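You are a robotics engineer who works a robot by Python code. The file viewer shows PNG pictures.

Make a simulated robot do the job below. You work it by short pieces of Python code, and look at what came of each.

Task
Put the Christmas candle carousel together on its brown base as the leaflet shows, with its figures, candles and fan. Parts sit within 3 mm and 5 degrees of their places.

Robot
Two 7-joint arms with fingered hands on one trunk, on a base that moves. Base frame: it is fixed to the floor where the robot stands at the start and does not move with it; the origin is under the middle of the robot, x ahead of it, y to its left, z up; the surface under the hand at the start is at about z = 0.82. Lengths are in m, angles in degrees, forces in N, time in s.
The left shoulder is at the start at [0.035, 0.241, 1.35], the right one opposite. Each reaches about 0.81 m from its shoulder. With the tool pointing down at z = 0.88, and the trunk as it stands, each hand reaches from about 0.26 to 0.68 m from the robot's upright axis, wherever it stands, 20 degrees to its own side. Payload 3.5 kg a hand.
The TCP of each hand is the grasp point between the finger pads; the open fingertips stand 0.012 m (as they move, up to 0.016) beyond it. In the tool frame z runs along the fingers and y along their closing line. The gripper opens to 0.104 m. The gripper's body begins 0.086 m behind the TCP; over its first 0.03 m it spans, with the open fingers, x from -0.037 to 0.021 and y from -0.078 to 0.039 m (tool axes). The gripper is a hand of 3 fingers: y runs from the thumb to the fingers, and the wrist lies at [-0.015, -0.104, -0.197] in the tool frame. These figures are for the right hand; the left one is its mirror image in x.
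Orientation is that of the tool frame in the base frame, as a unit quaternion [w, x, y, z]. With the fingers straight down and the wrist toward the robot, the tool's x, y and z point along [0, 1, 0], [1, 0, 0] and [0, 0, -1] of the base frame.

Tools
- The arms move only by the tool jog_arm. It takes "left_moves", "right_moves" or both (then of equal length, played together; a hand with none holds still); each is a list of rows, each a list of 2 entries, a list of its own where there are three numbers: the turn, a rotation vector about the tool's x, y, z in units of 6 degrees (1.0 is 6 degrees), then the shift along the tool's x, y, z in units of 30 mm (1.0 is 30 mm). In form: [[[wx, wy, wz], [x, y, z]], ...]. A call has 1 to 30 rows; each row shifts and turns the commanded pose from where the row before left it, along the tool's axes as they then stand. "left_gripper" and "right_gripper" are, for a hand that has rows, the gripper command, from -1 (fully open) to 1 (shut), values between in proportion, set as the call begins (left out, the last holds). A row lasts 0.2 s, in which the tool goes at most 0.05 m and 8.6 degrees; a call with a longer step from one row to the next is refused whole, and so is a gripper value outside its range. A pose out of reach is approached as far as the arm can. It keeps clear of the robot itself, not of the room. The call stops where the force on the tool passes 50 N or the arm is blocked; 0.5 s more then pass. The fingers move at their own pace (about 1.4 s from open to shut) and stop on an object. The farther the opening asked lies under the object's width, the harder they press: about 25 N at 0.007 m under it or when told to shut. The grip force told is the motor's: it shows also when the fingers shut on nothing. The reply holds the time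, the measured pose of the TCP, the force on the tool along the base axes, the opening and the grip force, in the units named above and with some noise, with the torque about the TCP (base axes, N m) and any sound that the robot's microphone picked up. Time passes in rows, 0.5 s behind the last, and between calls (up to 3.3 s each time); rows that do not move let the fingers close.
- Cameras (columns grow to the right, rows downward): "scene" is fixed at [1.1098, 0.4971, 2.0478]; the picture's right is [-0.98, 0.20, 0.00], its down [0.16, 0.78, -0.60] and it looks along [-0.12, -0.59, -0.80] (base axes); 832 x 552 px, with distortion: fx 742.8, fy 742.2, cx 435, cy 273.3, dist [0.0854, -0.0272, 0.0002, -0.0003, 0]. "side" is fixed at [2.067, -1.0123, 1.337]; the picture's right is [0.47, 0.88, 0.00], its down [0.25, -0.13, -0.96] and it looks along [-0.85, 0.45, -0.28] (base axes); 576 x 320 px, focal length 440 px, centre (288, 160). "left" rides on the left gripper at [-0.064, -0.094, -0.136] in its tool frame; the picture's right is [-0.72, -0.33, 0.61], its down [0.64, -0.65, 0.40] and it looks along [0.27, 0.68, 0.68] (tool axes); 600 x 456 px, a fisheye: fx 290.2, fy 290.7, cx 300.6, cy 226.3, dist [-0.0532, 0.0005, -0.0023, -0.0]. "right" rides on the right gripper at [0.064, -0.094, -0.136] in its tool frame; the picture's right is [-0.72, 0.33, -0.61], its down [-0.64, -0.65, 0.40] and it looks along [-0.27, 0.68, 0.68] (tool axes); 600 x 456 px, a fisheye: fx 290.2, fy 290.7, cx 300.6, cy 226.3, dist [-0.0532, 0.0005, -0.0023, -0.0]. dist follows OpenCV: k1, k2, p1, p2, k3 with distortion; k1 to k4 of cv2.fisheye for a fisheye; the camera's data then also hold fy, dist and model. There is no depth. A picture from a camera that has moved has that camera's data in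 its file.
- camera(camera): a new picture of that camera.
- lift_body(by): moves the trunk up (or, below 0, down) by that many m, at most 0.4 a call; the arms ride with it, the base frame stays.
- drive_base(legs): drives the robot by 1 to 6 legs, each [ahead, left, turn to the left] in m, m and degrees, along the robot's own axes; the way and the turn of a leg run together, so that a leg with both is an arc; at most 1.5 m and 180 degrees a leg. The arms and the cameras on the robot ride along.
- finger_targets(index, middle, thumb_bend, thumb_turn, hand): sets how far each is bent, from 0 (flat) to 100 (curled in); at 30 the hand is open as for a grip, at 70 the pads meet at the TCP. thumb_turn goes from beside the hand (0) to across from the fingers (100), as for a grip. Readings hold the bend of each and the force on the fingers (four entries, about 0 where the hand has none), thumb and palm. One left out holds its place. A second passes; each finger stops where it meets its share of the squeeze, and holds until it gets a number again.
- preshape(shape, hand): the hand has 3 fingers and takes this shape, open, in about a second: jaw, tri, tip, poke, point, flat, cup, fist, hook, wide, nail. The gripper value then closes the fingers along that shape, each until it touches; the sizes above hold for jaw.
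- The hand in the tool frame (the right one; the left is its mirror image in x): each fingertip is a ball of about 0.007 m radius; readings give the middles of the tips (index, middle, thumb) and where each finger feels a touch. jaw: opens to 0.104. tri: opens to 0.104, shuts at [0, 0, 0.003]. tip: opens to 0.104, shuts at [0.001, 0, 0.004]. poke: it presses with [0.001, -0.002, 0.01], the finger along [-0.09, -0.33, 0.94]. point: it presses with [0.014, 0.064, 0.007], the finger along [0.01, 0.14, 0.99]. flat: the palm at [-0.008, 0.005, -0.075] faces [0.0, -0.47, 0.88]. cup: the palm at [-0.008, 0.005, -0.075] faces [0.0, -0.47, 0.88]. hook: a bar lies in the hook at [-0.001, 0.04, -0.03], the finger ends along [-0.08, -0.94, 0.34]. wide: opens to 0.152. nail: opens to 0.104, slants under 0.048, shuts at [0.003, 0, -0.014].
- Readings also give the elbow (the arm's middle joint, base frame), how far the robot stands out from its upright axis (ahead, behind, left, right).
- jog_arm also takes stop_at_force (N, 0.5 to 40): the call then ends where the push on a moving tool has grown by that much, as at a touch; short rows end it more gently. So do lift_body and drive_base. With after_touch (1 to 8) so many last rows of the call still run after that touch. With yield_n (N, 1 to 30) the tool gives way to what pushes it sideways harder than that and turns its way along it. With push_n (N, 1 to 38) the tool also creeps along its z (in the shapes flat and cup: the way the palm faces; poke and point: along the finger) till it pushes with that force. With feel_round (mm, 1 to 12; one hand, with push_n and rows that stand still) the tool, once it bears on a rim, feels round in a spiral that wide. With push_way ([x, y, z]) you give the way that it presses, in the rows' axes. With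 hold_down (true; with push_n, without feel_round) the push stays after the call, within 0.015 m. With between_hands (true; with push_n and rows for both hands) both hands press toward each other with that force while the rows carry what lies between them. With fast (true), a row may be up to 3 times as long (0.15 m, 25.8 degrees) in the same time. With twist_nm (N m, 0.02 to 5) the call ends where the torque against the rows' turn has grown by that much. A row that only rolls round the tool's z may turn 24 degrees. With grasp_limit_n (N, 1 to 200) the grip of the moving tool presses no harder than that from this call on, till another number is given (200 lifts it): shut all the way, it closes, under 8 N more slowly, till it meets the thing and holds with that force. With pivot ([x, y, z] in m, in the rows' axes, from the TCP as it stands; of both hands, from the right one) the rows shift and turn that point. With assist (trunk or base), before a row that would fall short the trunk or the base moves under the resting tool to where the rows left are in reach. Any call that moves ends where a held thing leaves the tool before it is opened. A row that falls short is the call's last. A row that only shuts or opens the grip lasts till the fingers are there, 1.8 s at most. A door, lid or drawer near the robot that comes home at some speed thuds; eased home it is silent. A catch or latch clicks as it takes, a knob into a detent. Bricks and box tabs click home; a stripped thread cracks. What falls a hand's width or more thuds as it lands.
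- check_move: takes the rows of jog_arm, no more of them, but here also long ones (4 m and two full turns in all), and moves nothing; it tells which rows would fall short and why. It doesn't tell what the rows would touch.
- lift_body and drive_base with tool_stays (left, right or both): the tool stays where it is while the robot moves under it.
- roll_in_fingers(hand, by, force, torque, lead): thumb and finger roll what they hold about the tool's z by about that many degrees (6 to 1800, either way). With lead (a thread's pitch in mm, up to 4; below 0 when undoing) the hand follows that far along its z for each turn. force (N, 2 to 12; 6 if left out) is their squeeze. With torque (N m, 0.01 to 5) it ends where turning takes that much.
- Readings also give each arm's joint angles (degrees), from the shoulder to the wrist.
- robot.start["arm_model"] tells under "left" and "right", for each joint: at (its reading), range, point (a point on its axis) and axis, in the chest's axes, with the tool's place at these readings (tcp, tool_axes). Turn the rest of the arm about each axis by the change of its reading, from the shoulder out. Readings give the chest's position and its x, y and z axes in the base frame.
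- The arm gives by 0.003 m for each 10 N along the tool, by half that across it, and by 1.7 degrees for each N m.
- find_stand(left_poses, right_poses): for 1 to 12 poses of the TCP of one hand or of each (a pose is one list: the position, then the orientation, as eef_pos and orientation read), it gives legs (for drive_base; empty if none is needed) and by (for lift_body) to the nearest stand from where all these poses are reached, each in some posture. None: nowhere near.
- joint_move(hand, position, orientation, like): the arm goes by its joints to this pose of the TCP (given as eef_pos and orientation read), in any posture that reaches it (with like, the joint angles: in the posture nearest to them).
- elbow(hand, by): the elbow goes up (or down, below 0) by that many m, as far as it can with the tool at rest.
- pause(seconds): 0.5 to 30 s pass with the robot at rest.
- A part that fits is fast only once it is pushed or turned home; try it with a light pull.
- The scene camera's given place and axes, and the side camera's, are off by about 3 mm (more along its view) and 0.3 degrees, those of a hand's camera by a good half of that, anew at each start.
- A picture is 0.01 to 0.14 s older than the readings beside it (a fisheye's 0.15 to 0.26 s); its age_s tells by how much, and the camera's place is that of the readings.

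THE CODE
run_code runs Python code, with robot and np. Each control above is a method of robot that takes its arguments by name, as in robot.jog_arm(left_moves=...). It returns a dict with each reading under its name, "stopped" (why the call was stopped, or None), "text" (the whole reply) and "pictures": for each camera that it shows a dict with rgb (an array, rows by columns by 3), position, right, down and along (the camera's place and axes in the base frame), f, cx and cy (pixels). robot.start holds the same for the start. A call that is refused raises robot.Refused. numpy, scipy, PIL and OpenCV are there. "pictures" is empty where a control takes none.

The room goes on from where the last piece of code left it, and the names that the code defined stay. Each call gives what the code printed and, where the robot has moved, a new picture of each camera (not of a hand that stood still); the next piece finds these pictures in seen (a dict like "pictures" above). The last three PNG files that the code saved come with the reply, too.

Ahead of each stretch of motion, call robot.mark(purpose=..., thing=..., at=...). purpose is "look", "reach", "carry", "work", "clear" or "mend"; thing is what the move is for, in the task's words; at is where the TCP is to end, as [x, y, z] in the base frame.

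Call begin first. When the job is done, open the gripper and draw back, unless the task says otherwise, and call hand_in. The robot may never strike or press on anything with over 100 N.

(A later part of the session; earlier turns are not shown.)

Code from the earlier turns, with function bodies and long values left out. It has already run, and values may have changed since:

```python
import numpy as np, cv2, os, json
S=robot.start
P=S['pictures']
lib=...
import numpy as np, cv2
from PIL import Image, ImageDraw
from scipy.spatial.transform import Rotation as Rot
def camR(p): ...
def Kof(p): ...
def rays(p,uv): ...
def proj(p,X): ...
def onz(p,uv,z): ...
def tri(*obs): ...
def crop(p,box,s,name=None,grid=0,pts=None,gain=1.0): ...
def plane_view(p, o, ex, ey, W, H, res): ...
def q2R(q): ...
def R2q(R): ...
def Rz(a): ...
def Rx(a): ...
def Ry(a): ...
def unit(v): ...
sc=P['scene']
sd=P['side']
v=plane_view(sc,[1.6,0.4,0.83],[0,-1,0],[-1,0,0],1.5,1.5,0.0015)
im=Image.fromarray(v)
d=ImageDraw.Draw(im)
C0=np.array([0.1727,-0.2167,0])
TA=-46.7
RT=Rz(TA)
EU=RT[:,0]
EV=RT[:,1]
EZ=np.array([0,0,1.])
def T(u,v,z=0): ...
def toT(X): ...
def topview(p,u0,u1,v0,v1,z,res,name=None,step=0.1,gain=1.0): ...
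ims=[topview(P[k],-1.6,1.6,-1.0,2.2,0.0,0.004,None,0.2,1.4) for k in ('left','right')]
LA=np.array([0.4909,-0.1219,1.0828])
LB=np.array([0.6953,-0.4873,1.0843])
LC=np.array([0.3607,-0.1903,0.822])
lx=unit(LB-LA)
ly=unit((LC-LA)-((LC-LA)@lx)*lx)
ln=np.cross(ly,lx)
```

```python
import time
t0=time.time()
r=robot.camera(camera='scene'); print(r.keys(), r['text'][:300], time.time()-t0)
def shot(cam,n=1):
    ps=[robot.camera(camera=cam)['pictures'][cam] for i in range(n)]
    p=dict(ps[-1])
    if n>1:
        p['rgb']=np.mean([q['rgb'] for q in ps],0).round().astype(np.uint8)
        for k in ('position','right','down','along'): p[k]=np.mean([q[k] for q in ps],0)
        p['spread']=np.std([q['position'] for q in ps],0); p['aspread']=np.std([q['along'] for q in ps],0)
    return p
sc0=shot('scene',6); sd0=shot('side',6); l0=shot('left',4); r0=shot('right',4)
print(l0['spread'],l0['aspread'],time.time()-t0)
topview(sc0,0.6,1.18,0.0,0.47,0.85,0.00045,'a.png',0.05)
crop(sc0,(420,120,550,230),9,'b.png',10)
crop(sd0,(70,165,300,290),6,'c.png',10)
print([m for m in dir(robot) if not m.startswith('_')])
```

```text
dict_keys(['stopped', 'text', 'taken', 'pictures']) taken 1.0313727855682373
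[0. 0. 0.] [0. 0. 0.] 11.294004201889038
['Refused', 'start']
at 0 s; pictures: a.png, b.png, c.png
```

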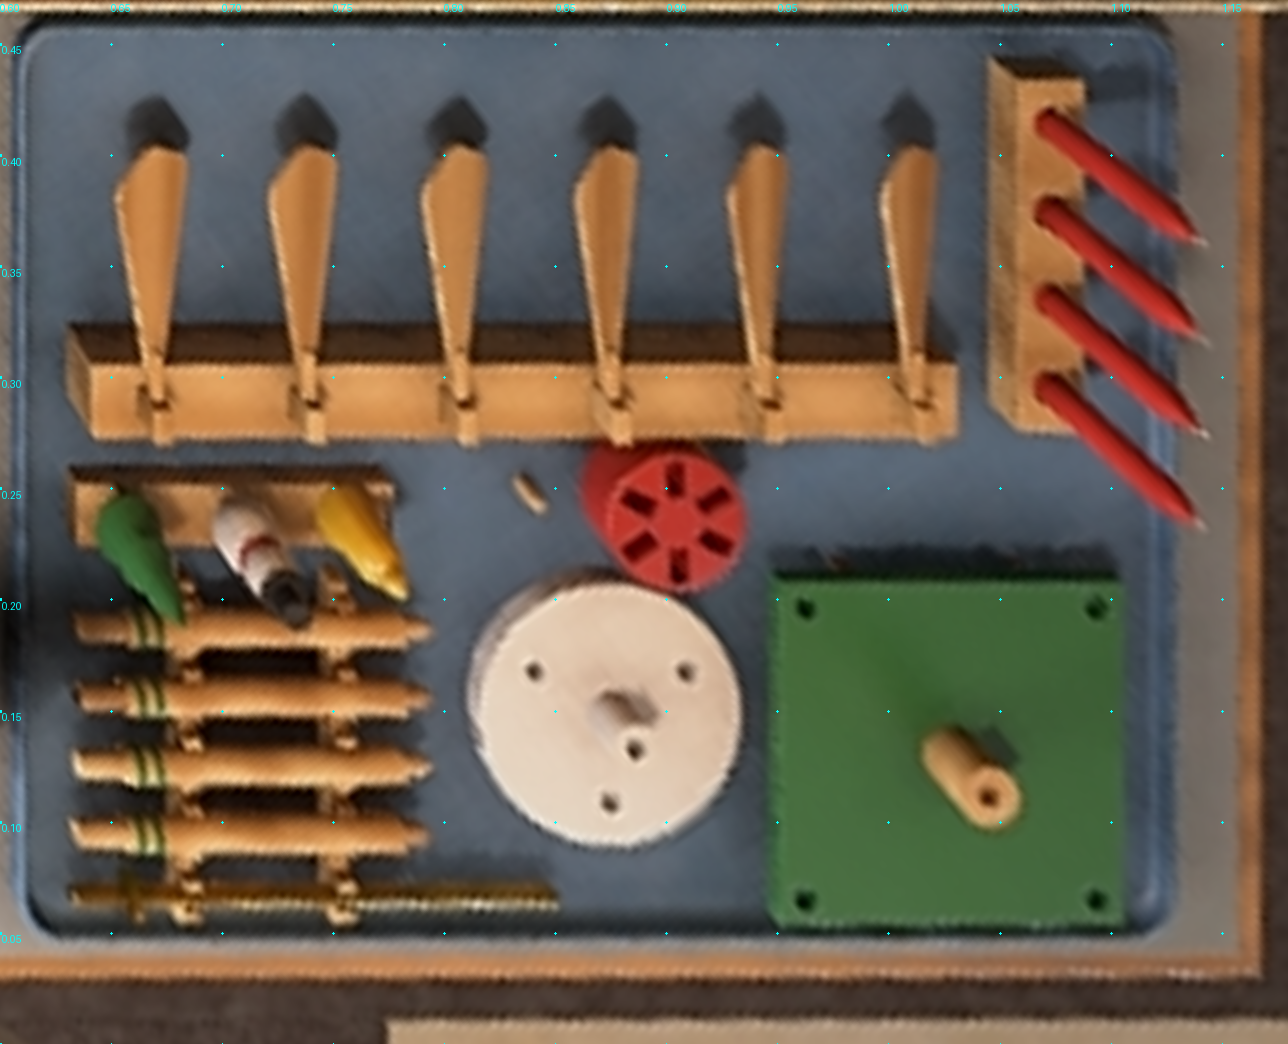

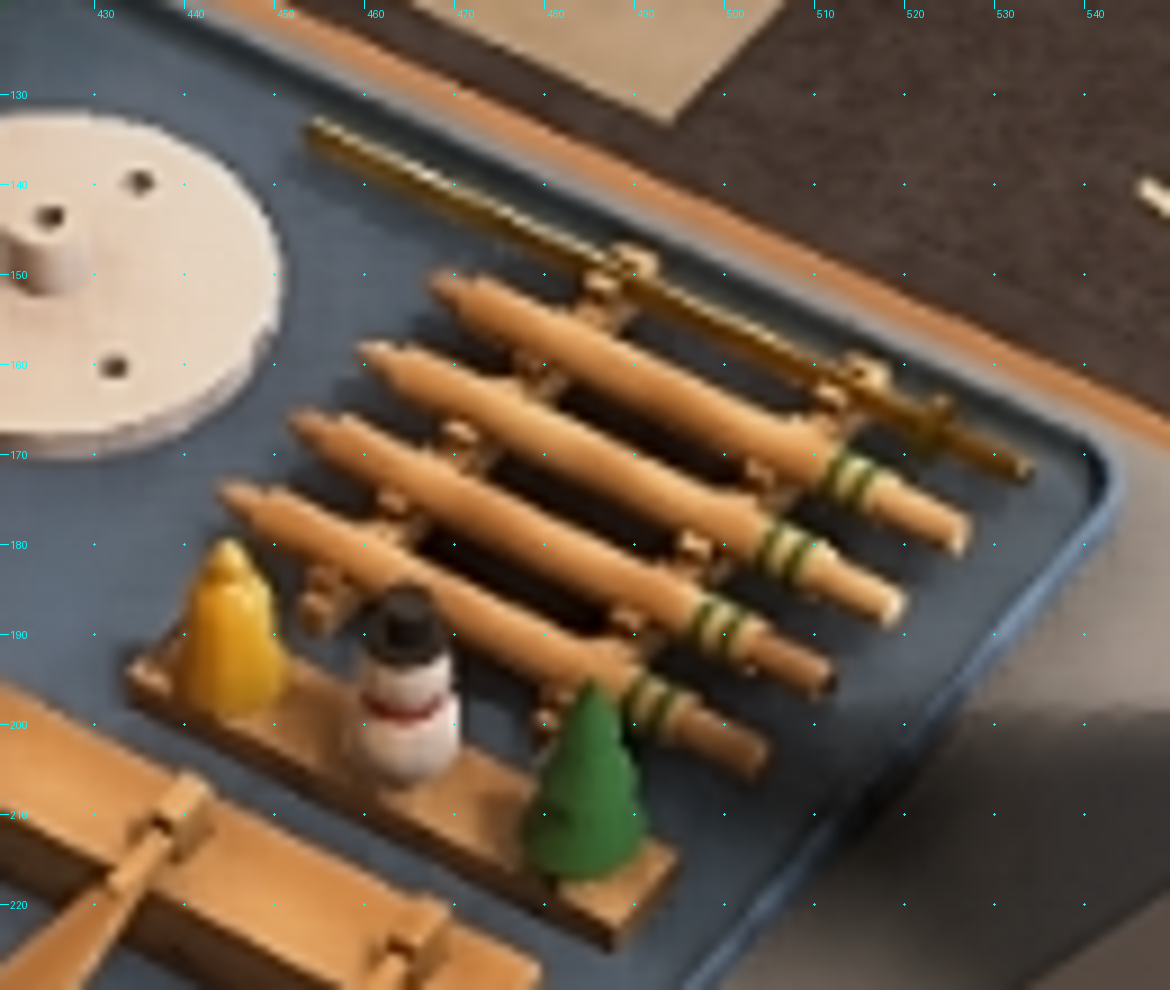

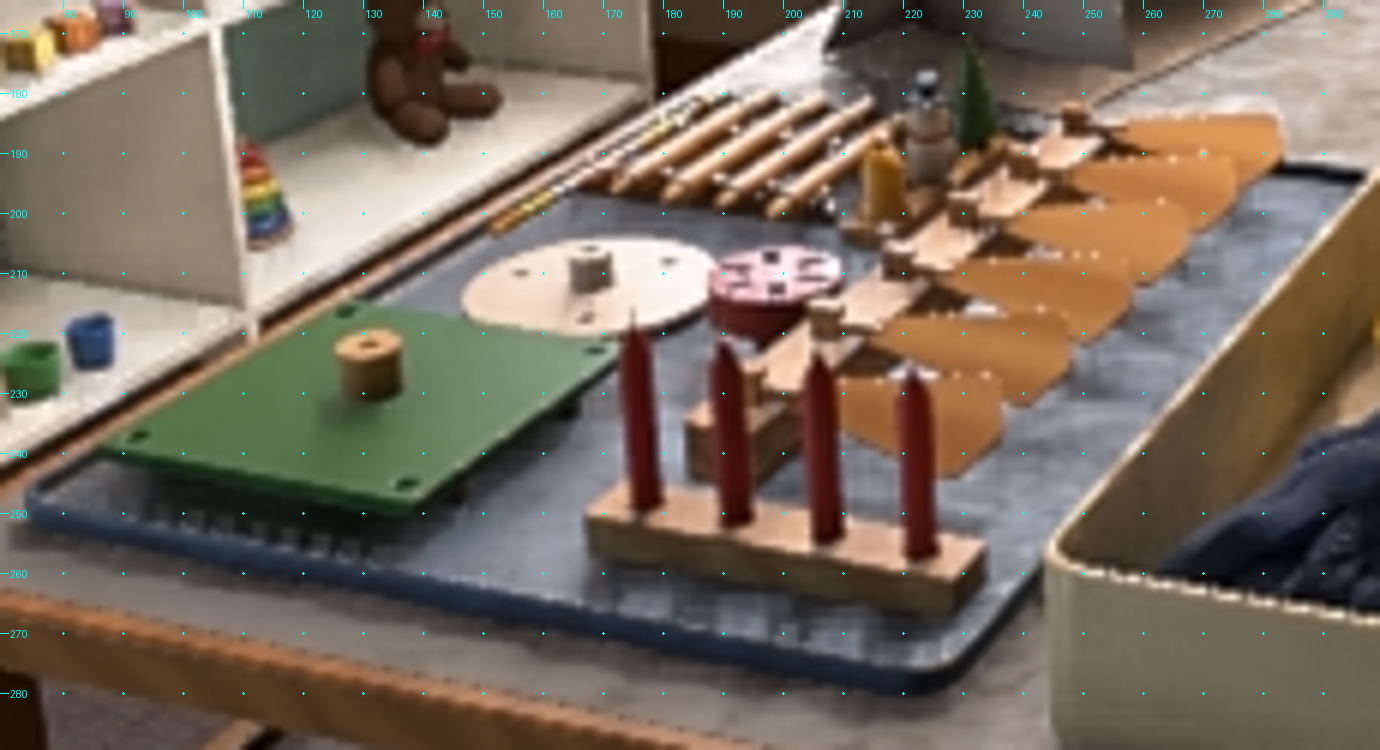

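```python
lib2 = r'''
from scipy.optimize import least_squares
AM=robot.start['arm_model']
ST=dict(robot.start); LOG=[]
def upd(r):
    global ST
    for k,v in r.items():
        if k!='pictures': ST[k]=v
    LOG.append({k:v for k,v in r.items() if k not in('pictures','text')}); return r
def pose(h,s=None):
    s=s or ST; return np.array(s[h+'_eef_pos'],float), q2R(s[h+'_orientation'])
def chest(s=None):
    s=s or ST; R=np.array(s['chest axes'],float).T; u,_,vt=np.linalg.svd(R); return np.array(s['chest position'],float),u@vt
def basepose(s=None):
    s=s or ST; x,y,h=s['robot x, y, heading']; t=toT([x,y,0]); return np.array([t[0],t[1],h-TA])
def fk(h,q,pts=False):
    m=AM[h]; R=np.eye(3); t=np.zeros(3); J=[]
    for i in range(7):
        a=unit(m['axis'][i]); p=np.array(m['point'][i]); J.append(R@p+t)
        Ri=Rot.from_rotvec(a*np.radians(q[i]-m['at'][i])).as_matrix()
        t=R@(p-Ri@p)+t; R=R@Ri
    o=(R@np.array(m['tcp'])+t, R@np.array(m['tool_axes']).T)
    return o+(np.array(J),) if pts else o
def chest_at(b,dz=0):
    R=Rz(b[2]+TA); return T(b[0],b[1],1.35+dz)+R@np.array([0.0146,0,0]), R@Ry(2.35)
def ik(h,p,R,ch=None,q0=None,w=2e-5):
    cp,cR=ch or chest(); pl=cR.T@(p-cp); Rl=cR.T@R
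    q0=np.array(ST[h+'_joint angles'] if q0 is None else q0,float); rg=np.array(AM[h]['range'])
    q0=np.clip(q0,rg[:,0]+1,rg[:,1]-1)
    def f(q):
        a,B=fk(h,q); return np.r_[a-pl,0.2*Rot.from_matrix(B@Rl.T).as_rotvec(),w*(q-q0)]
    s=least_squares(f,q0,bounds=(rg[:,0],rg[:,1]),x_scale=50,max_nfev=60)
    return s.x, np.linalg.norm(s.fun[:6])
def TR(h,yaw,tilt=0,pitch=0):
    # yaw (table frame): way that tool y points with fingers down. tilt: about tool y, + lifts the index side (handshake). pitch: about tool x, + swings the fingers toward tool y
    R0=np.array([[0,1,0],[1,0,0],[0,0,-1.]]).T
    return Rz(TA+yaw)@R0@Ry(tilt if h=='right' else -tilt)@Rx(-pitch)
def legs_to(wps,b=None):
    b=basepose() if b is None else np.array(b,float); L=[]
    for w in wps:
        w=np.array(w,float); th=np.radians(w[2]-b[2]); d=Rz(-b[2])[:2,:2]@(w[:2]-b[:2])
        V=np.eye(2) if abs(th)<1e-6 else np.array([[np.sin(th),-(1-np.cos(th))],[1-np.cos(th),np.sin(th)]])/th
        a=np.linalg.solve(V,d); L.append([round(float(a[0]),4),round(float(a[1]),4),round(float(np.degrees(th)),2)]); b=w
    return L
def leg_path(L,b=None,n=15):
    b=basepose() if b is None else np.array(b,float); out=[]
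    for a,l,t in L:
        for s in np.linspace(0,1,n):
            th=np.radians(t*s); V=np.eye(2) if abs(th)<1e-6 else np.array([[np.sin(th),-(1-np.cos(th))],[1-np.cos(th),np.sin(th)]])/th
            out.append(np.r_[b[:2]+Rz(b[2])[:2,:2]@V@np.array([a,l])*s,b[2]+t*s])
        b=out[-1]
    return np.array(out)
def hand_spheres(h,p,R,op=0.104):
    m=np.array([1 if h=='right' else -1,1,1]); o=op/2+0.007
    S=[([0.006,o,0.003],.008),([-0.011,o,0.003],.008),([0,-o,0.002],.008),([0.008,o*.6+.03,-0.025],.011),([-0.014,o*.6+.03,-0.025],.011),([0,-o*.6-.022,-0.025],.012),
       ([0.01,.045,-0.055],.014),([-0.016,.045,-0.055],.014),([0,-0.045,-0.06],.02),([-0.005,0.01,-0.095],.03),([-0.008,-0.045,-0.11],.033),([-0.012,-0.07,-0.15],.042),([-0.015,-0.104,-0.197],.05),([0.064,-0.094,-0.136],.02)]
    return [(p+R@(np.array(c)*m),r) for c,r in S]
def arm_spheres(h,q,ch):
    _,_,J=fk(h,q,True); J=ch[0]+J@ch[1].T
    return [(J[3]+(J[5]-J[3])*s,0.05) for s in np.linspace(0,1,6)]
def d_box(X,lo,hi):
    return np.linalg.norm(np.maximum(0,np.maximum(np.array(lo)-X,X-np.array(hi))))
def d_leaf(X):
    a=np.array([(X-LA)@lx,(X-LA)@ly,(X-LA)@ln]); d1=d_box(a,[0,0,-.003],[.42,.3,.002])
    hb=unit([-ln[0],-ln[1],0]); b=np.array([(X-LC)@lx,(X-LC)@hb,X[2]])
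    return min(d1,d_box(b,[0.05,0.1,0.8],[0.37,0.16,0.93]),d_box(b,[0,0,0.8],[0.42,0.19,0.825]))
def clear_env(sph):
    o={'leaf':9,'table':9,'bin':9}
    for X,r in sph:
        t=toT(X); o['leaf']=min(o['leaf'],d_leaf(X)-r); o['table']=min(o['table'],d_box(t,[0,0,0],[1.19,.745,.82])-r); o['bin']=min(o['bin'],d_box(t,[.56,.46,0.8],[1.18,.71,.93])-r)
    return o
def drive_clear(L,extra=None):
    b0=basepose(); out={}
    sph={h:hand_spheres(h,*pose(h),ST[h+'_gripper_width'])+arm_spheres(h,ST[h+'_joint angles'],chest())+((extra or {}).get(h,[])) for h in('left','right')}
    for b in leg_path(L):
        out['base']=min(out.get('base',9),d_box(np.r_[b[:2],0],[0,0,0],[1.19,.745,1])-0.25)
        for h in sph:
            s=[(T(b[0],b[1])+Rz(b[2]-b0[2])@(X-T(b0[0],b0[1])),r) for X,r in sph[h]]
            for k,v in clear_env(s).items(): out[h+k]=min(out.get(h+k,9),v)
    return {k:round(float(v),3) for k,v in out.items() if v<0.12}
def show(hs=('left','right')):
    print('t',ST['clock'],'stop',ST['stopped'],'base',basepose().round(3),'chest z',ST['chest position'][2])
    for h in hs:
        p,R=pose(h); Rt=RT.T@R
        print(h,toT(p).round(4),'y',Rt[:,1].round(3),'z',Rt[:,2].round(3),'w',ST[h+'_gripper_width'],'g',ST[h+'_finger_force'],'F',(np.array(ST[h+'_ft_force'])@RT).round(1),'q',np.round(ST[h+'_joint angles']).astype(int))
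def mark(purpose,thing,at): robot.mark(purpose=purpose,thing=thing,at=[round(float(x),4) for x in at])
'''
open('lib2.py','w').write(lib2); exec(lib2)
for h in('left','right'):
    a,B=fk(h,ST[h+'_joint angles']); cp,cR=chest(); print(cp+cR@a-pose(h)[0])
show()
wps=[(-0.2,-0.26,68),(0.33,-0.38,90)]
L=legs_to(wps); print(L,drive_clear(L))
L=legs_to([(0.33,-0.40,100)]); print(L,drive_clear(L))
p,R=T(0.8,0.1,0.9),TR('right',90)
print(robot.find_stand(right_poses=[list(map(float,p))+R2q(R)])['text'])
# predicted leaflet corners in the hand cameras
def cam_moved(p,b):
    b0=basepose(); Rr=Rz(b[2]-b0[2]); q=dict(p); q['position']=T(b[0],b[1])+Rr@(p['position']-T(b0[0],b0[1]))
    for k in('right','down','along'): q[k]=Rr@p[k]
    return q
cor=np.array([LA,LB,LB+0.3*ly,LA+0.3*ly])
for b in [(0.1,-0.36,80),(0.2,-0.36,85),(0.33,-0.38,90),(0.6,-0.33,90),(0.3,-0.33,110)]:
    print(b,proj(cam_moved(l0,b),cor).round().tolist(),proj(cam_moved(r0,b),cor).round().tolist())
```

```text
[ 0.0005 -0.0008 -0.0003]
[ 0.0004 -0.0022 -0.001 ]
t 0.0 stop None base [-0.277  0.025 46.9  ] chest z 1.3499
left [-0.1582  0.3486  1.0144] y [0.686 0.728 0.   ] z [ 0.  0. -1.] w 0.1037 g 0.0 F [ 0.7 -0.8  0.3] q [ -7   4 -26 142 -16 -97  19]
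right [0.0841 0.2151 1.091 ] y [0.688 0.726 0.001] z [ 0.002  0.    -1.   ] w 0.1036 g 0.0 F [-0.1 -0.1 -0.3] q [  19    4  -25  136   -6 -115   22]
[[-0.1993, -0.2196, 21.1], [-0.0168, -0.5465, 22.0]] {'base': 0.022, 'rightleaf': 0.033}
[[-0.2425, -0.729, 53.1]] {'base': -0.037, 'rightleaf': 0.033}
legs: [[0.225, -0.525, 0.0]]
by: -0.2
(0.1, -0.36, 80) [[232.0, 46.0], [425.0, -71.0], [534.0, 57.0], [371.0, 193.0]] [[249.0, 27.0], [446.0, 239.0], [305.0, 349.0], [121.0, 181.0]]
(0.2, -0.36, 85) [[212.0, 67.0], [426.0, -68.0], [539.0, 80.0], [345.0, 219.0]] [[226.0, 12.0], [431.0, 239.0], [271.0, 353.0], [99.0, 162.0]]
(0.33, -0.38, 90) [[180.0, 99.0], [400.0, -57.0], [518.0, 110.0], [297.0, 241.0]] [[204.0, -9.0], [397.0, 202.0], [223.0, 326.0], [85.0, 125.0]]
(0.6, -0.33, 90) [[99.0, 231.0], [260.0, 42.0], [416.0, 255.0], [208.0, 343.0]] [[105.0, -46.0], [202.0, 51.0], [67.0, 232.0], [19.0, 74.0]]
(0.3, -0.33, 110) [[305.0, -12.0], [536.0, -63.0], [616.0, 114.0], [399.0, 161.0]] [[321.0, 93.0], [460.0, 391.0], [263.0, 446.0], [152.0, 204.0]]
at 0 s; pictures: scene, side
```

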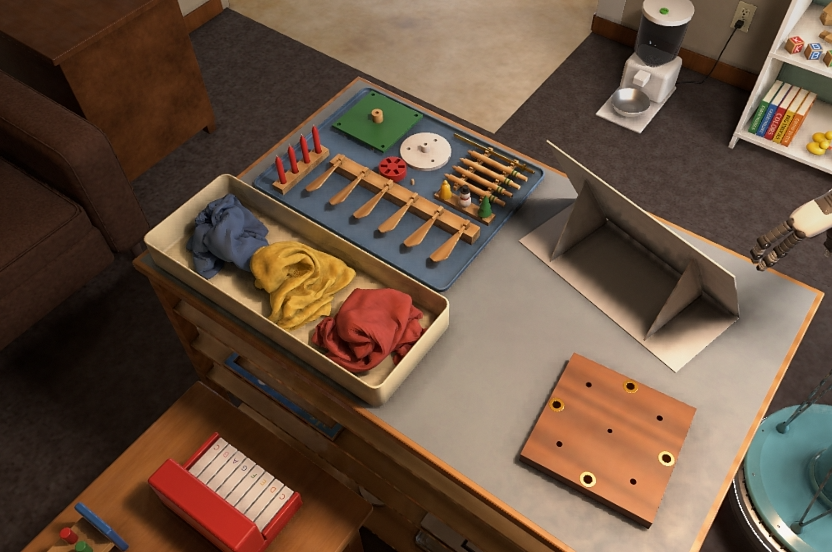

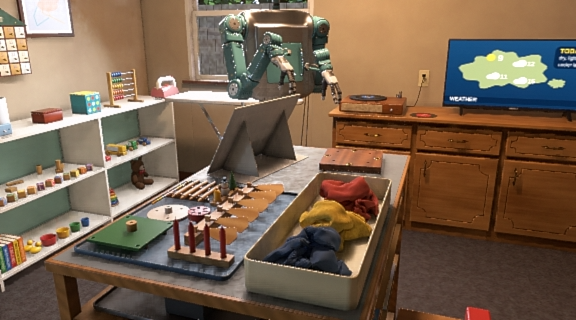

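```python
wps=[(-0.24,-0.19,62),(0.02,-0.36,78),(0.42,-0.33,92)]
L=legs_to(wps); print(L,drive_clear(L))
mark('look','leaflet',T(0.28,0.0,1.014))
r=upd(robot.drive_base(legs=L)); print(r['text']); show()
l1=shot('left',3); r1=shot('right',3)
def leafview(p,res=0.0004,x0=-0.005,y0=-0.005,W=0.43,H=0.31): return plane_view(p,LA+x0*lx+y0*ly,lx,ly,W,H,res)
Image.fromarray(leafview(l1)).save('a.png')
Image.fromarray(leafview(r1)).save('b.png')
```

```text
[[-0.1532, -0.1556, 15.1], [-0.0711, -0.3034, 16.0], [0.0649, -0.3968, 14.0]] {'base': 0.025, 'rightleaf': 0.033}
clock: 5.6
left_eef_pos: [0.3474, -0.4263, 1.0148]
left_orientation: [0.001, 0.381, 0.925, 0.0]
left_ft_force: [0.5, -0.1, 0.2]
left_moment: [-0.01, -0.02, 0.03]
left_gripper_width: 0.1037
left_finger_force: 0.0
left_shape: jaw
left_bend: [30.0, 30.0, 30.0, 97.0]
left_finger forces: [0.0, 0.0, 0.0, 0.0, 0.0, 0.0]
left_fingertips: [[-0.0057, 0.0585, 0.0024], [0.0113, 0.0591, 0.0049], [-0.0002, -0.0589, 0.0022]]
left_joint angles: [-7.3, 4.3, -25.7, 142.3, -15.7, -97.3, 19.1]
left_elbow: [0.0495, -0.5666, 1.0523]
right_eef_pos: [0.5879, -0.5666, 1.0905]
right_orientation: [0.0, 0.38, 0.925, 0.0]
right_ft_force: [0.1, -0.2, -0.4]
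right_moment: [-0.03, 0.02, 0.02]
right_gripper_width: 0.1036
right_finger_force: 0.0
right_shape: jaw
right_bend: [30.0, 30.0, 30.0, 97.0]
right_finger forces: [0.1, 0.0, 0.0, 0.1, 0.0, 0.1]
right_fingertips: [[0.0059, 0.0578, 0.0029], [-0.0101, 0.0596, 0.0033], [-0.001, -0.0591, 0.0023]]
right_joint angles: [18.6, 4.0, -24.7, 135.8, -5.6, -115.2, 22.1]
right_elbow: [0.4978, -0.8239, 1.0657]
trunk travel left (down, up): [-0.445, 0.309]
robot x, y, heading: [0.2193, -0.7538, 45.2]
stands out: [0.464, 0.24, 0.319, 0.315]
chest position: [0.2316, -0.7371, 1.3512]
chest axes: [[0.7036, 0.7094, -0.0412], [-0.71, 0.7042, -0.0006], [0.0286, 0.0297, 0.9991]]
t 5.6 stop None base [ 0.423 -0.334 91.9  ] chest z 1.3512
left [ 0.2724 -0.0166  1.0148] y [-0.034  0.999  0.001] z [ 0.002  0.001 -1.   ] w 0.1037 g 0.0 F [0.4 0.3 0.2] q [ -7   4 -26 142 -16 -97  19]
right [0.5394 0.0622 1.0905] y [-0.035  0.999  0.   ] z [ 0.  0. -1.] w 0.1036 g 0.0 F [ 0.2 -0.1 -0.4] q [  19    4  -25  136   -6 -115   22]
at 6 s; pictures: scene, right, left, side, a.png, b.png
```

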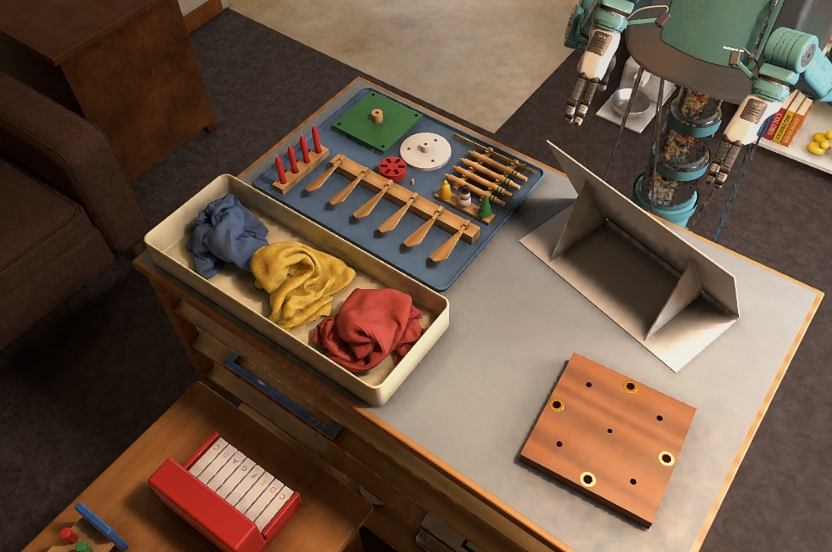

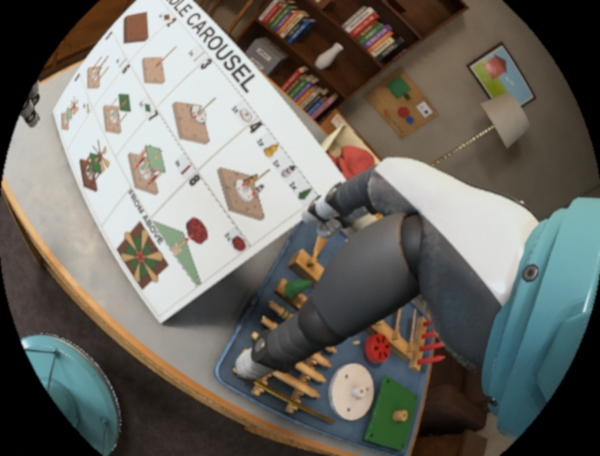

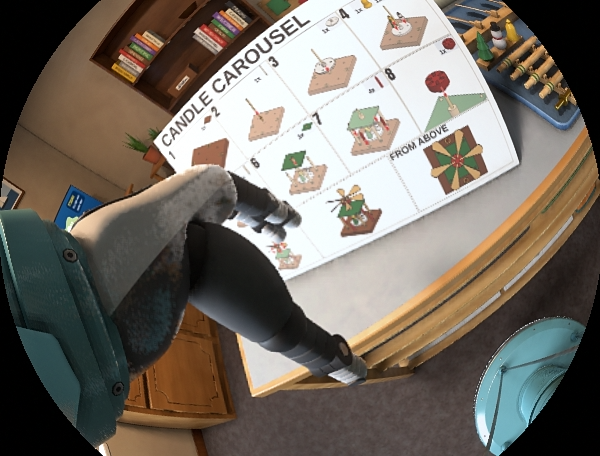

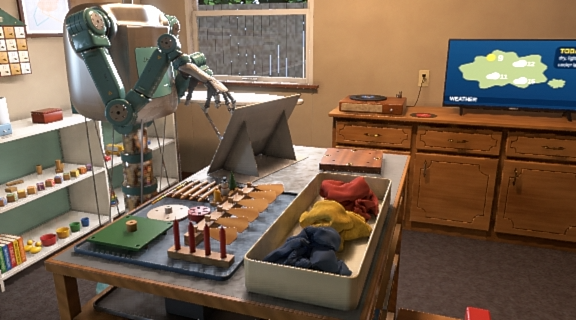

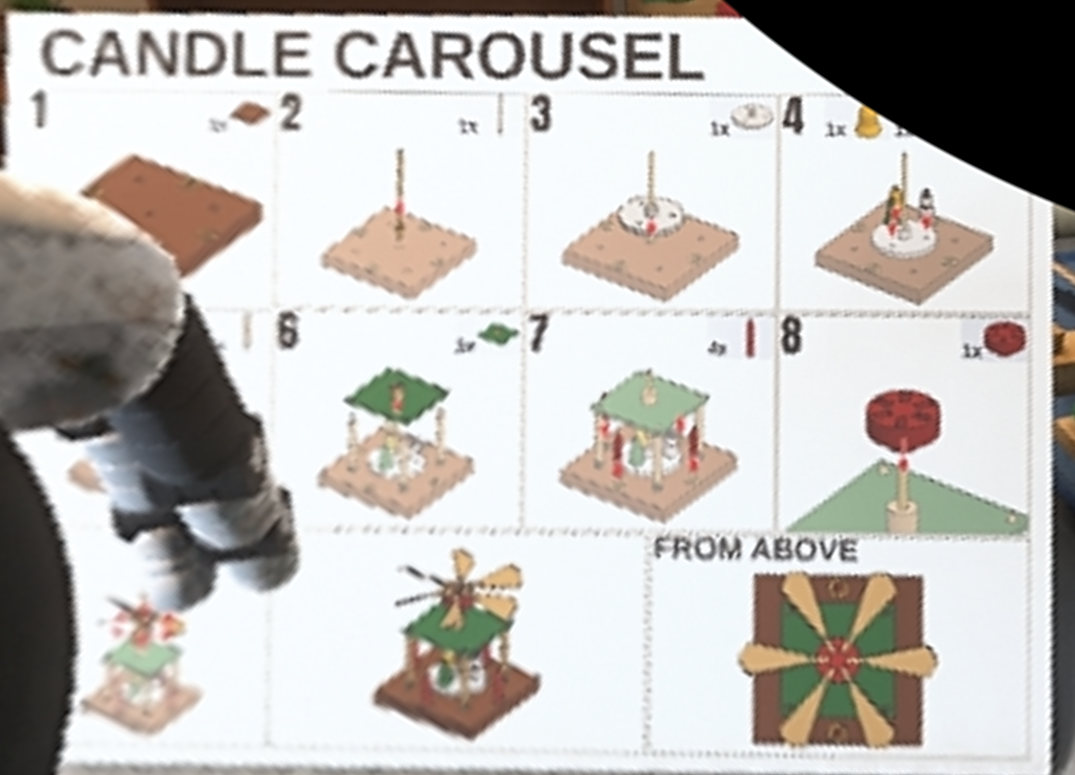

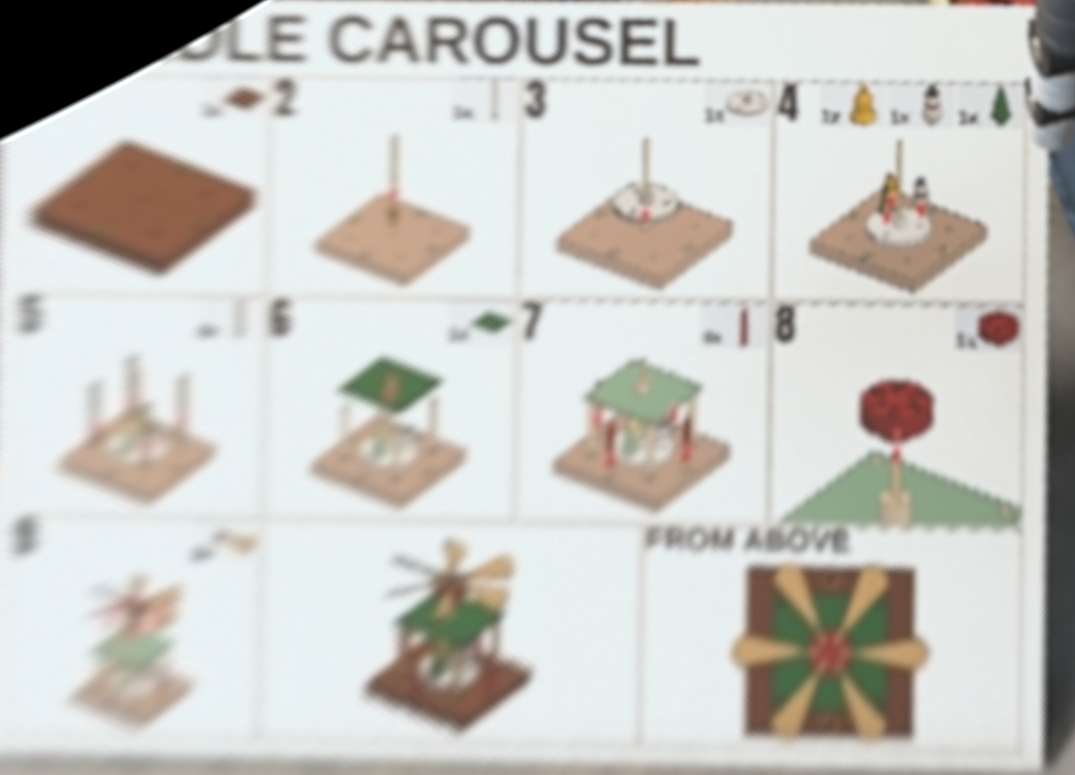

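```python
print(drive_clear([[0,0,0]]))
l1=shot('left',8); r1=shot('right',8)
A=np.vstack([leafview(p,0.00022,0.10,0.025,0.315,0.10) for p in(l1,r1)]); Image.fromarray(A).save('a.png')
A=np.hstack([leafview(l1,0.00016,0.125,0.205,0.10,0.10),leafview(l1,0.00016,0.205,0.12,0.10,0.10)])
B=np.hstack([leafview(l1,0.00016,0.105,0.12,0.10,0.10),leafview(l1,0.00016,0.28,0.205,0.10,0.10)])
Image.fromarray(np.vstack([A,B])).save('b.png')
ims=[crop(r1,(210,260,450,456),3.5),crop(l1,(450,0,600,140),4.9)]
Image.fromarray(np.hstack([np.array(i)[:686] for i in ims])).save('c.png')
```

```text
{'base': 0.084, 'rightleaf': 0.056}
at 6 s; pictures: a.png, b.png, c.png
```

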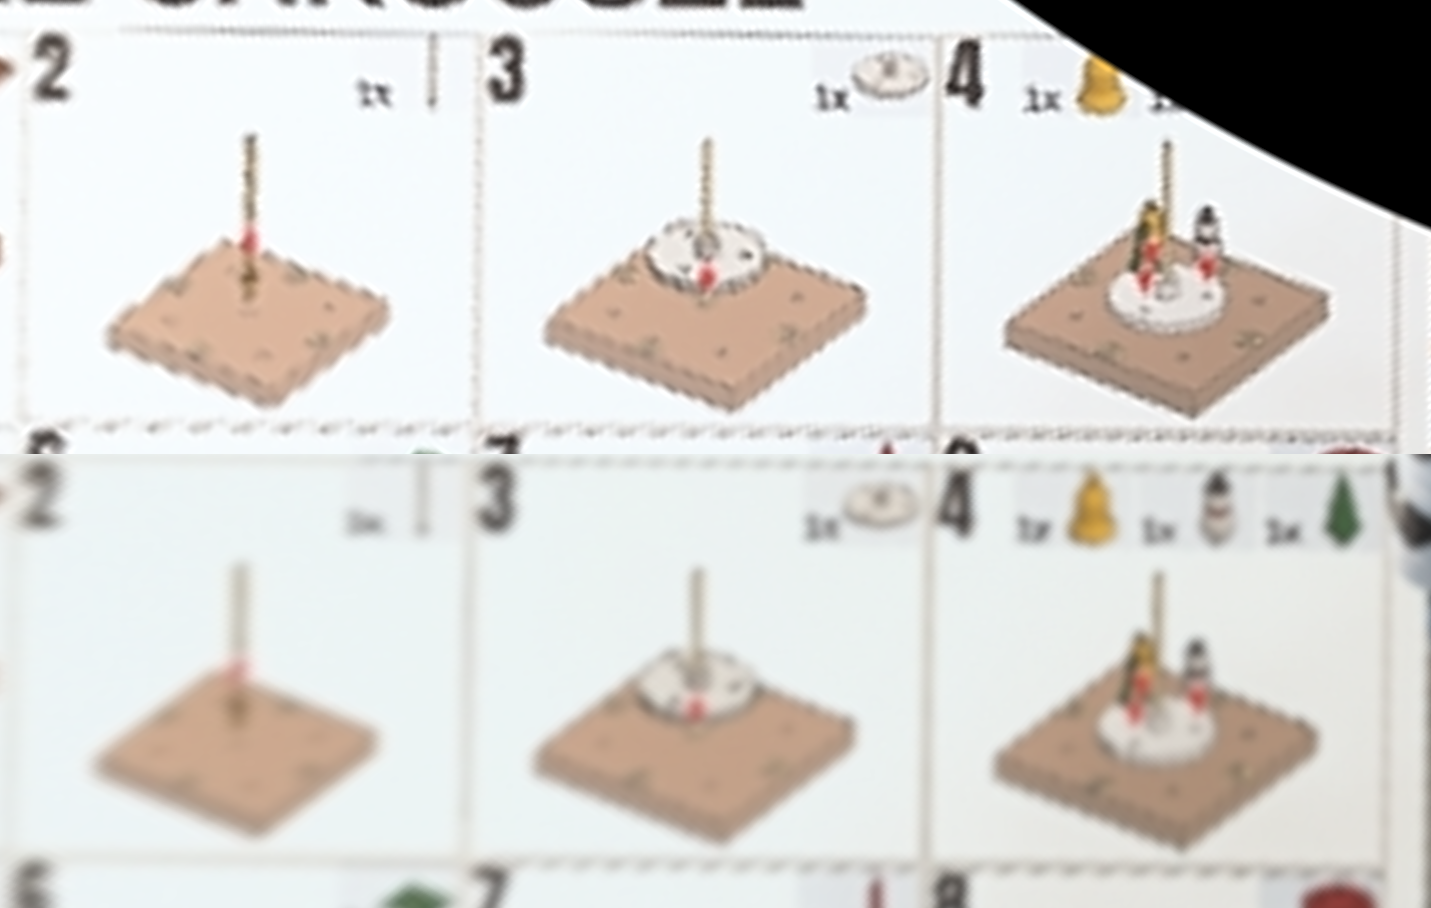

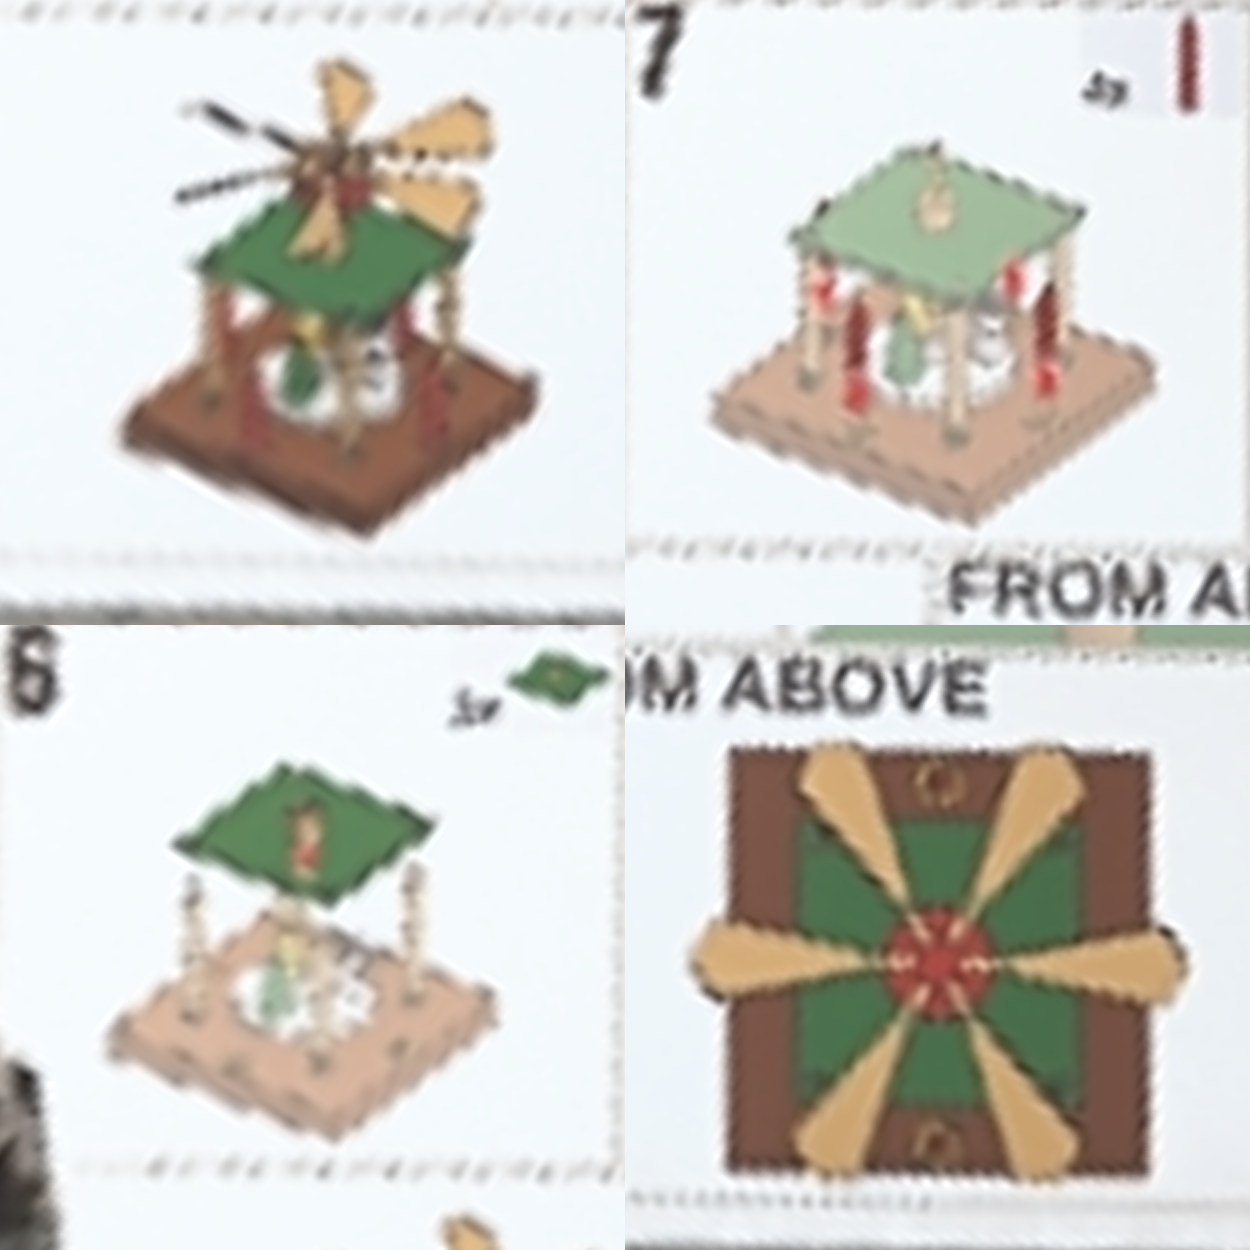

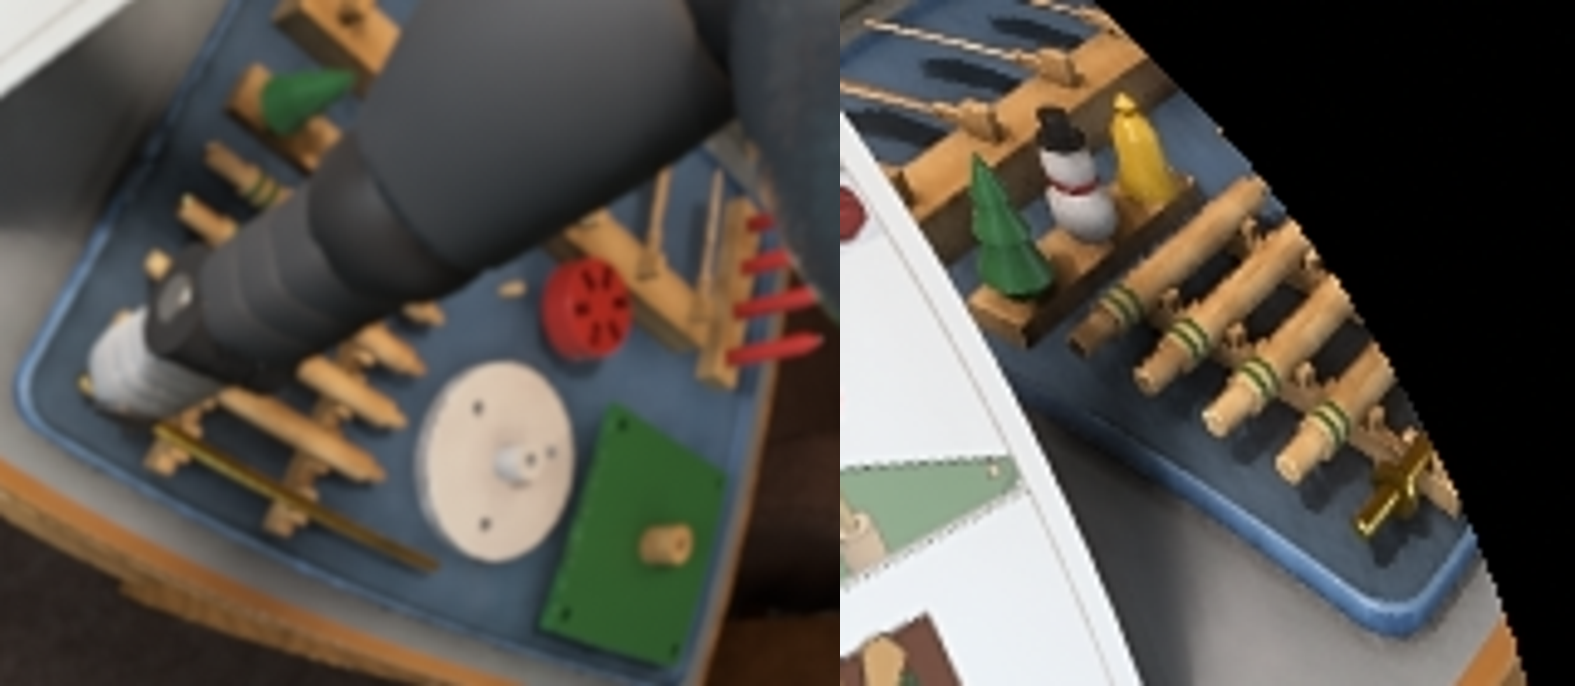

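```python
for h,p,s in(('left',l0,robot.start),('right',r0,robot.start),('left',l1,ST),('right',r1,ST),('left',P['left'],robot.start),('left',r['pictures']['left'],ST),('right',r['pictures']['right'],ST)):
    a,R=pose(h,s); print(h,R.T@(p['position']-a),(camR(p)@R).round(4).ravel())
def c2(u,v,box,s): return (box[0]+u/s-.5,box[1]+v/s-.5)
R_=lambda u,v:c2(u,v,(210,260),3.5); L_=lambda u,v:c2(u-840,v,(450,0),4.9); S_=lambda u,v:c2(u,v,(420,120),9); D_=lambda u,v:c2(u,v,(70,165),6)
def tt(n,*o):
    X,e=tri(*o); print(n,toT(X).round(4),[x.tolist() for x in e]); return X
tt('boss top',(sc0,S_(50,216)),(r1,R_(531,460)),(sd0,D_(590,248)))
tt('disc h270',(sc0,S_(140,181)),(r1,R_(485,524)),(sd0,D_(520,273)))
tt('disc h150',(sc0,S_(114,367)),(r1,R_(478,408)),(sd0,D_(669,261)))
tt('shaft top',(sc0,S_(308,127)),(r1,R_(436,568)),(sd0,D_(492,230)))
tt('shaft bot',(sc0,S_(1026,467)),(l1,L_(1365,523)))
tt('pil0 bot',(sc0,S_(960,534)),(l1,L_(1290,470)))
tt('pil1 bot',(sc0,S_(895,608)),(l1,L_(1215,423)))
tt('pil3 bot',(sc0,S_(757,758)),(l1,L_(1080,346)))
tt('pil0 top',(sc0,S_(434,285)),(r1,R_(384,474)))
tt('tree top',(sc0,S_(592,680)),(l1,L_(977,155)),(r1,R_(354,78)),(sd0,D_(968,35)))
tt('snow top',(sc0,S_(405,603)),(l1,L_(1050,114)),(sd0,D_(927,75)))
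tt('bell top',(sc0,S_(229,545)),(l1,L_(1121,96)))
crop(sc0,(505,340,710,535),5.5,'a.png',10)
```

```text
Traceback (most recent call last):
  File "code8", line 2, in <module>
    for h,p,s in(('left',l0,robot.start),('right',r0,robot.start),('left',l1,ST),('right',r1,ST),('left',P['left'],robot.start),('left',r['pictures']['left'],ST),('right',r['pictures']['right'],ST)):
                                                                                                                                        ~~~~~~~~~~~~~^^^^^^^^
KeyError: 'left'
at 6 s; pictures: none, as the robot has not moved
```

```python
print(list(r['pictures'].keys()), list(seen.keys()))
for h,p,s in(('left',l0,robot.start),('right',r0,robot.start),('left',l1,ST),('right',r1,ST),('left',P['left'],robot.start)):
    a,R=pose(h,s); print(h,R.T@(p['position']-a),(camR(p)@R).round(4).ravel())
def c2(u,v,box,s): return (box[0]+u/s-.5,box[1]+v/s-.5)
R_=lambda u,v:c2(u,v,(210,260),3.5); L_=lambda u,v:c2(u-840,v,(450,0),4.9); S_=lambda u,v:c2(u,v,(420,120),9); D_=lambda u,v:c2(u,v,(70,165),6)
def tt(n,*o):
    X,e=tri(*o); print(n,toT(X).round(4),[x.tolist() for x in e]); return X
tt('boss top',(sc0,S_(50,216)),(r1,R_(531,460)),(sd0,D_(590,248)))
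tt('disc h270',(sc0,S_(140,181)),(r1,R_(485,524)),(sd0,D_(520,273)))
tt('disc h150',(sc0,S_(114,367)),(r1,R_(478,408)),(sd0,D_(669,261)))
tt('shaft top',(sc0,S_(308,127)),(r1,R_(436,568)),(sd0,D_(492,230)))
tt('shaft bot',(sc0,S_(1026,467)),(l1,L_(1365,523)))
tt('pil0 bot',(sc0,S_(960,534)),(l1,L_(1290,470)))
tt('pil1 bot',(sc0,S_(895,608)),(l1,L_(1215,423)))
tt('pil3 bot',(sc0,S_(757,758)),(l1,L_(1080,346)))
tt('pil0 top',(sc0,S_(434,285)),(r1,R_(384,474)))
tt('tree top',(sc0,S_(592,680)),(l1,L_(977,155)),(r1,R_(354,78)),(sd0,D_(968,35)))
tt('snow top',(sc0,S_(405,603)),(l1,L_(1050,114)),(sd0,D_(927,75)))
tt('bell top',(sc0,S_(229,545)),(l1,L_(1121,96)))
crop(sc0,(505,340,710,535),5.5,'a.png',10)
```

```text
[] ['scene', 'right', 'left', 'side']
left [-0.0647 -0.0942 -0.1351] [-0.72   -0.3257  0.6128  0.6398 -0.6536  0.4043  0.2688  0.6832  0.679 ]
right [ 0.0617 -0.0943 -0.1361] [-0.7185  0.3304 -0.612  -0.6434 -0.65    0.4044 -0.2642  0.6843  0.6796]
left [-0.0648 -0.0946 -0.1347] [-0.7173 -0.3267  0.6154  0.6419 -0.6533  0.4014  0.2709  0.6829  0.6784]
right [ 0.0647 -0.0943 -0.1374] [-0.7199  0.3265 -0.6125 -0.6399 -0.6539  0.4036 -0.2687  0.6825  0.6797]
left [-0.0647 -0.0942 -0.1351] [-0.72   -0.3257  0.6128  0.6398 -0.6536  0.4043  0.2688  0.6832  0.679 ]
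boss top [0.8837 0.1329 0.8539] [[0.7, -0.6], [0.9, 1.0], [1.3, 0.8]]
disc h270 [0.884  0.0923 0.8354] [[0.6, -0.7], [0.9, 1.0], [1.3, 0.8]]
disc h150 [0.8488 0.1528 0.836 ] [[0.9, -0.7], [1.0, 0.9], [1.2, 0.8]]
shaft top [0.8551 0.0556 0.8416] [[0.9, -0.5], [1.3, 0.8], [1.0, 0.8]]
shaft bot [0.638  0.0542 0.8374] [[0.2, 0.3], [0.3, -0.4]]
pil0 bot [0.6383 0.0854 0.8386] [[0.3, 0.6], [0.5, -0.6]]
pil1 bot [0.6379 0.1171 0.8392] [[0.4, 0.7], [0.5, -0.7]]
pil3 bot [0.6392 0.1791 0.8388] [[0.4, 0.7], [0.5, -0.7]]
pil0 top [0.7941 0.0903 0.8433] [[0.1, 0.2], [0.3, 0.1]]
tree top [0.6578 0.2235 0.8986] [[2.1, -0.9], [-1.1, -2.2], [0.4, 1.8], [1.2, 1.5]]
snow top [0.711  0.2241 0.8928] [[1.7, -0.8], [-0.2, -1.9], [0.8, 1.6]]
bell top [0.7649 0.225  0.8765] [[0.3, 0.7], [0.3, -0.6]]
at 6 s; pictures: a.png
```

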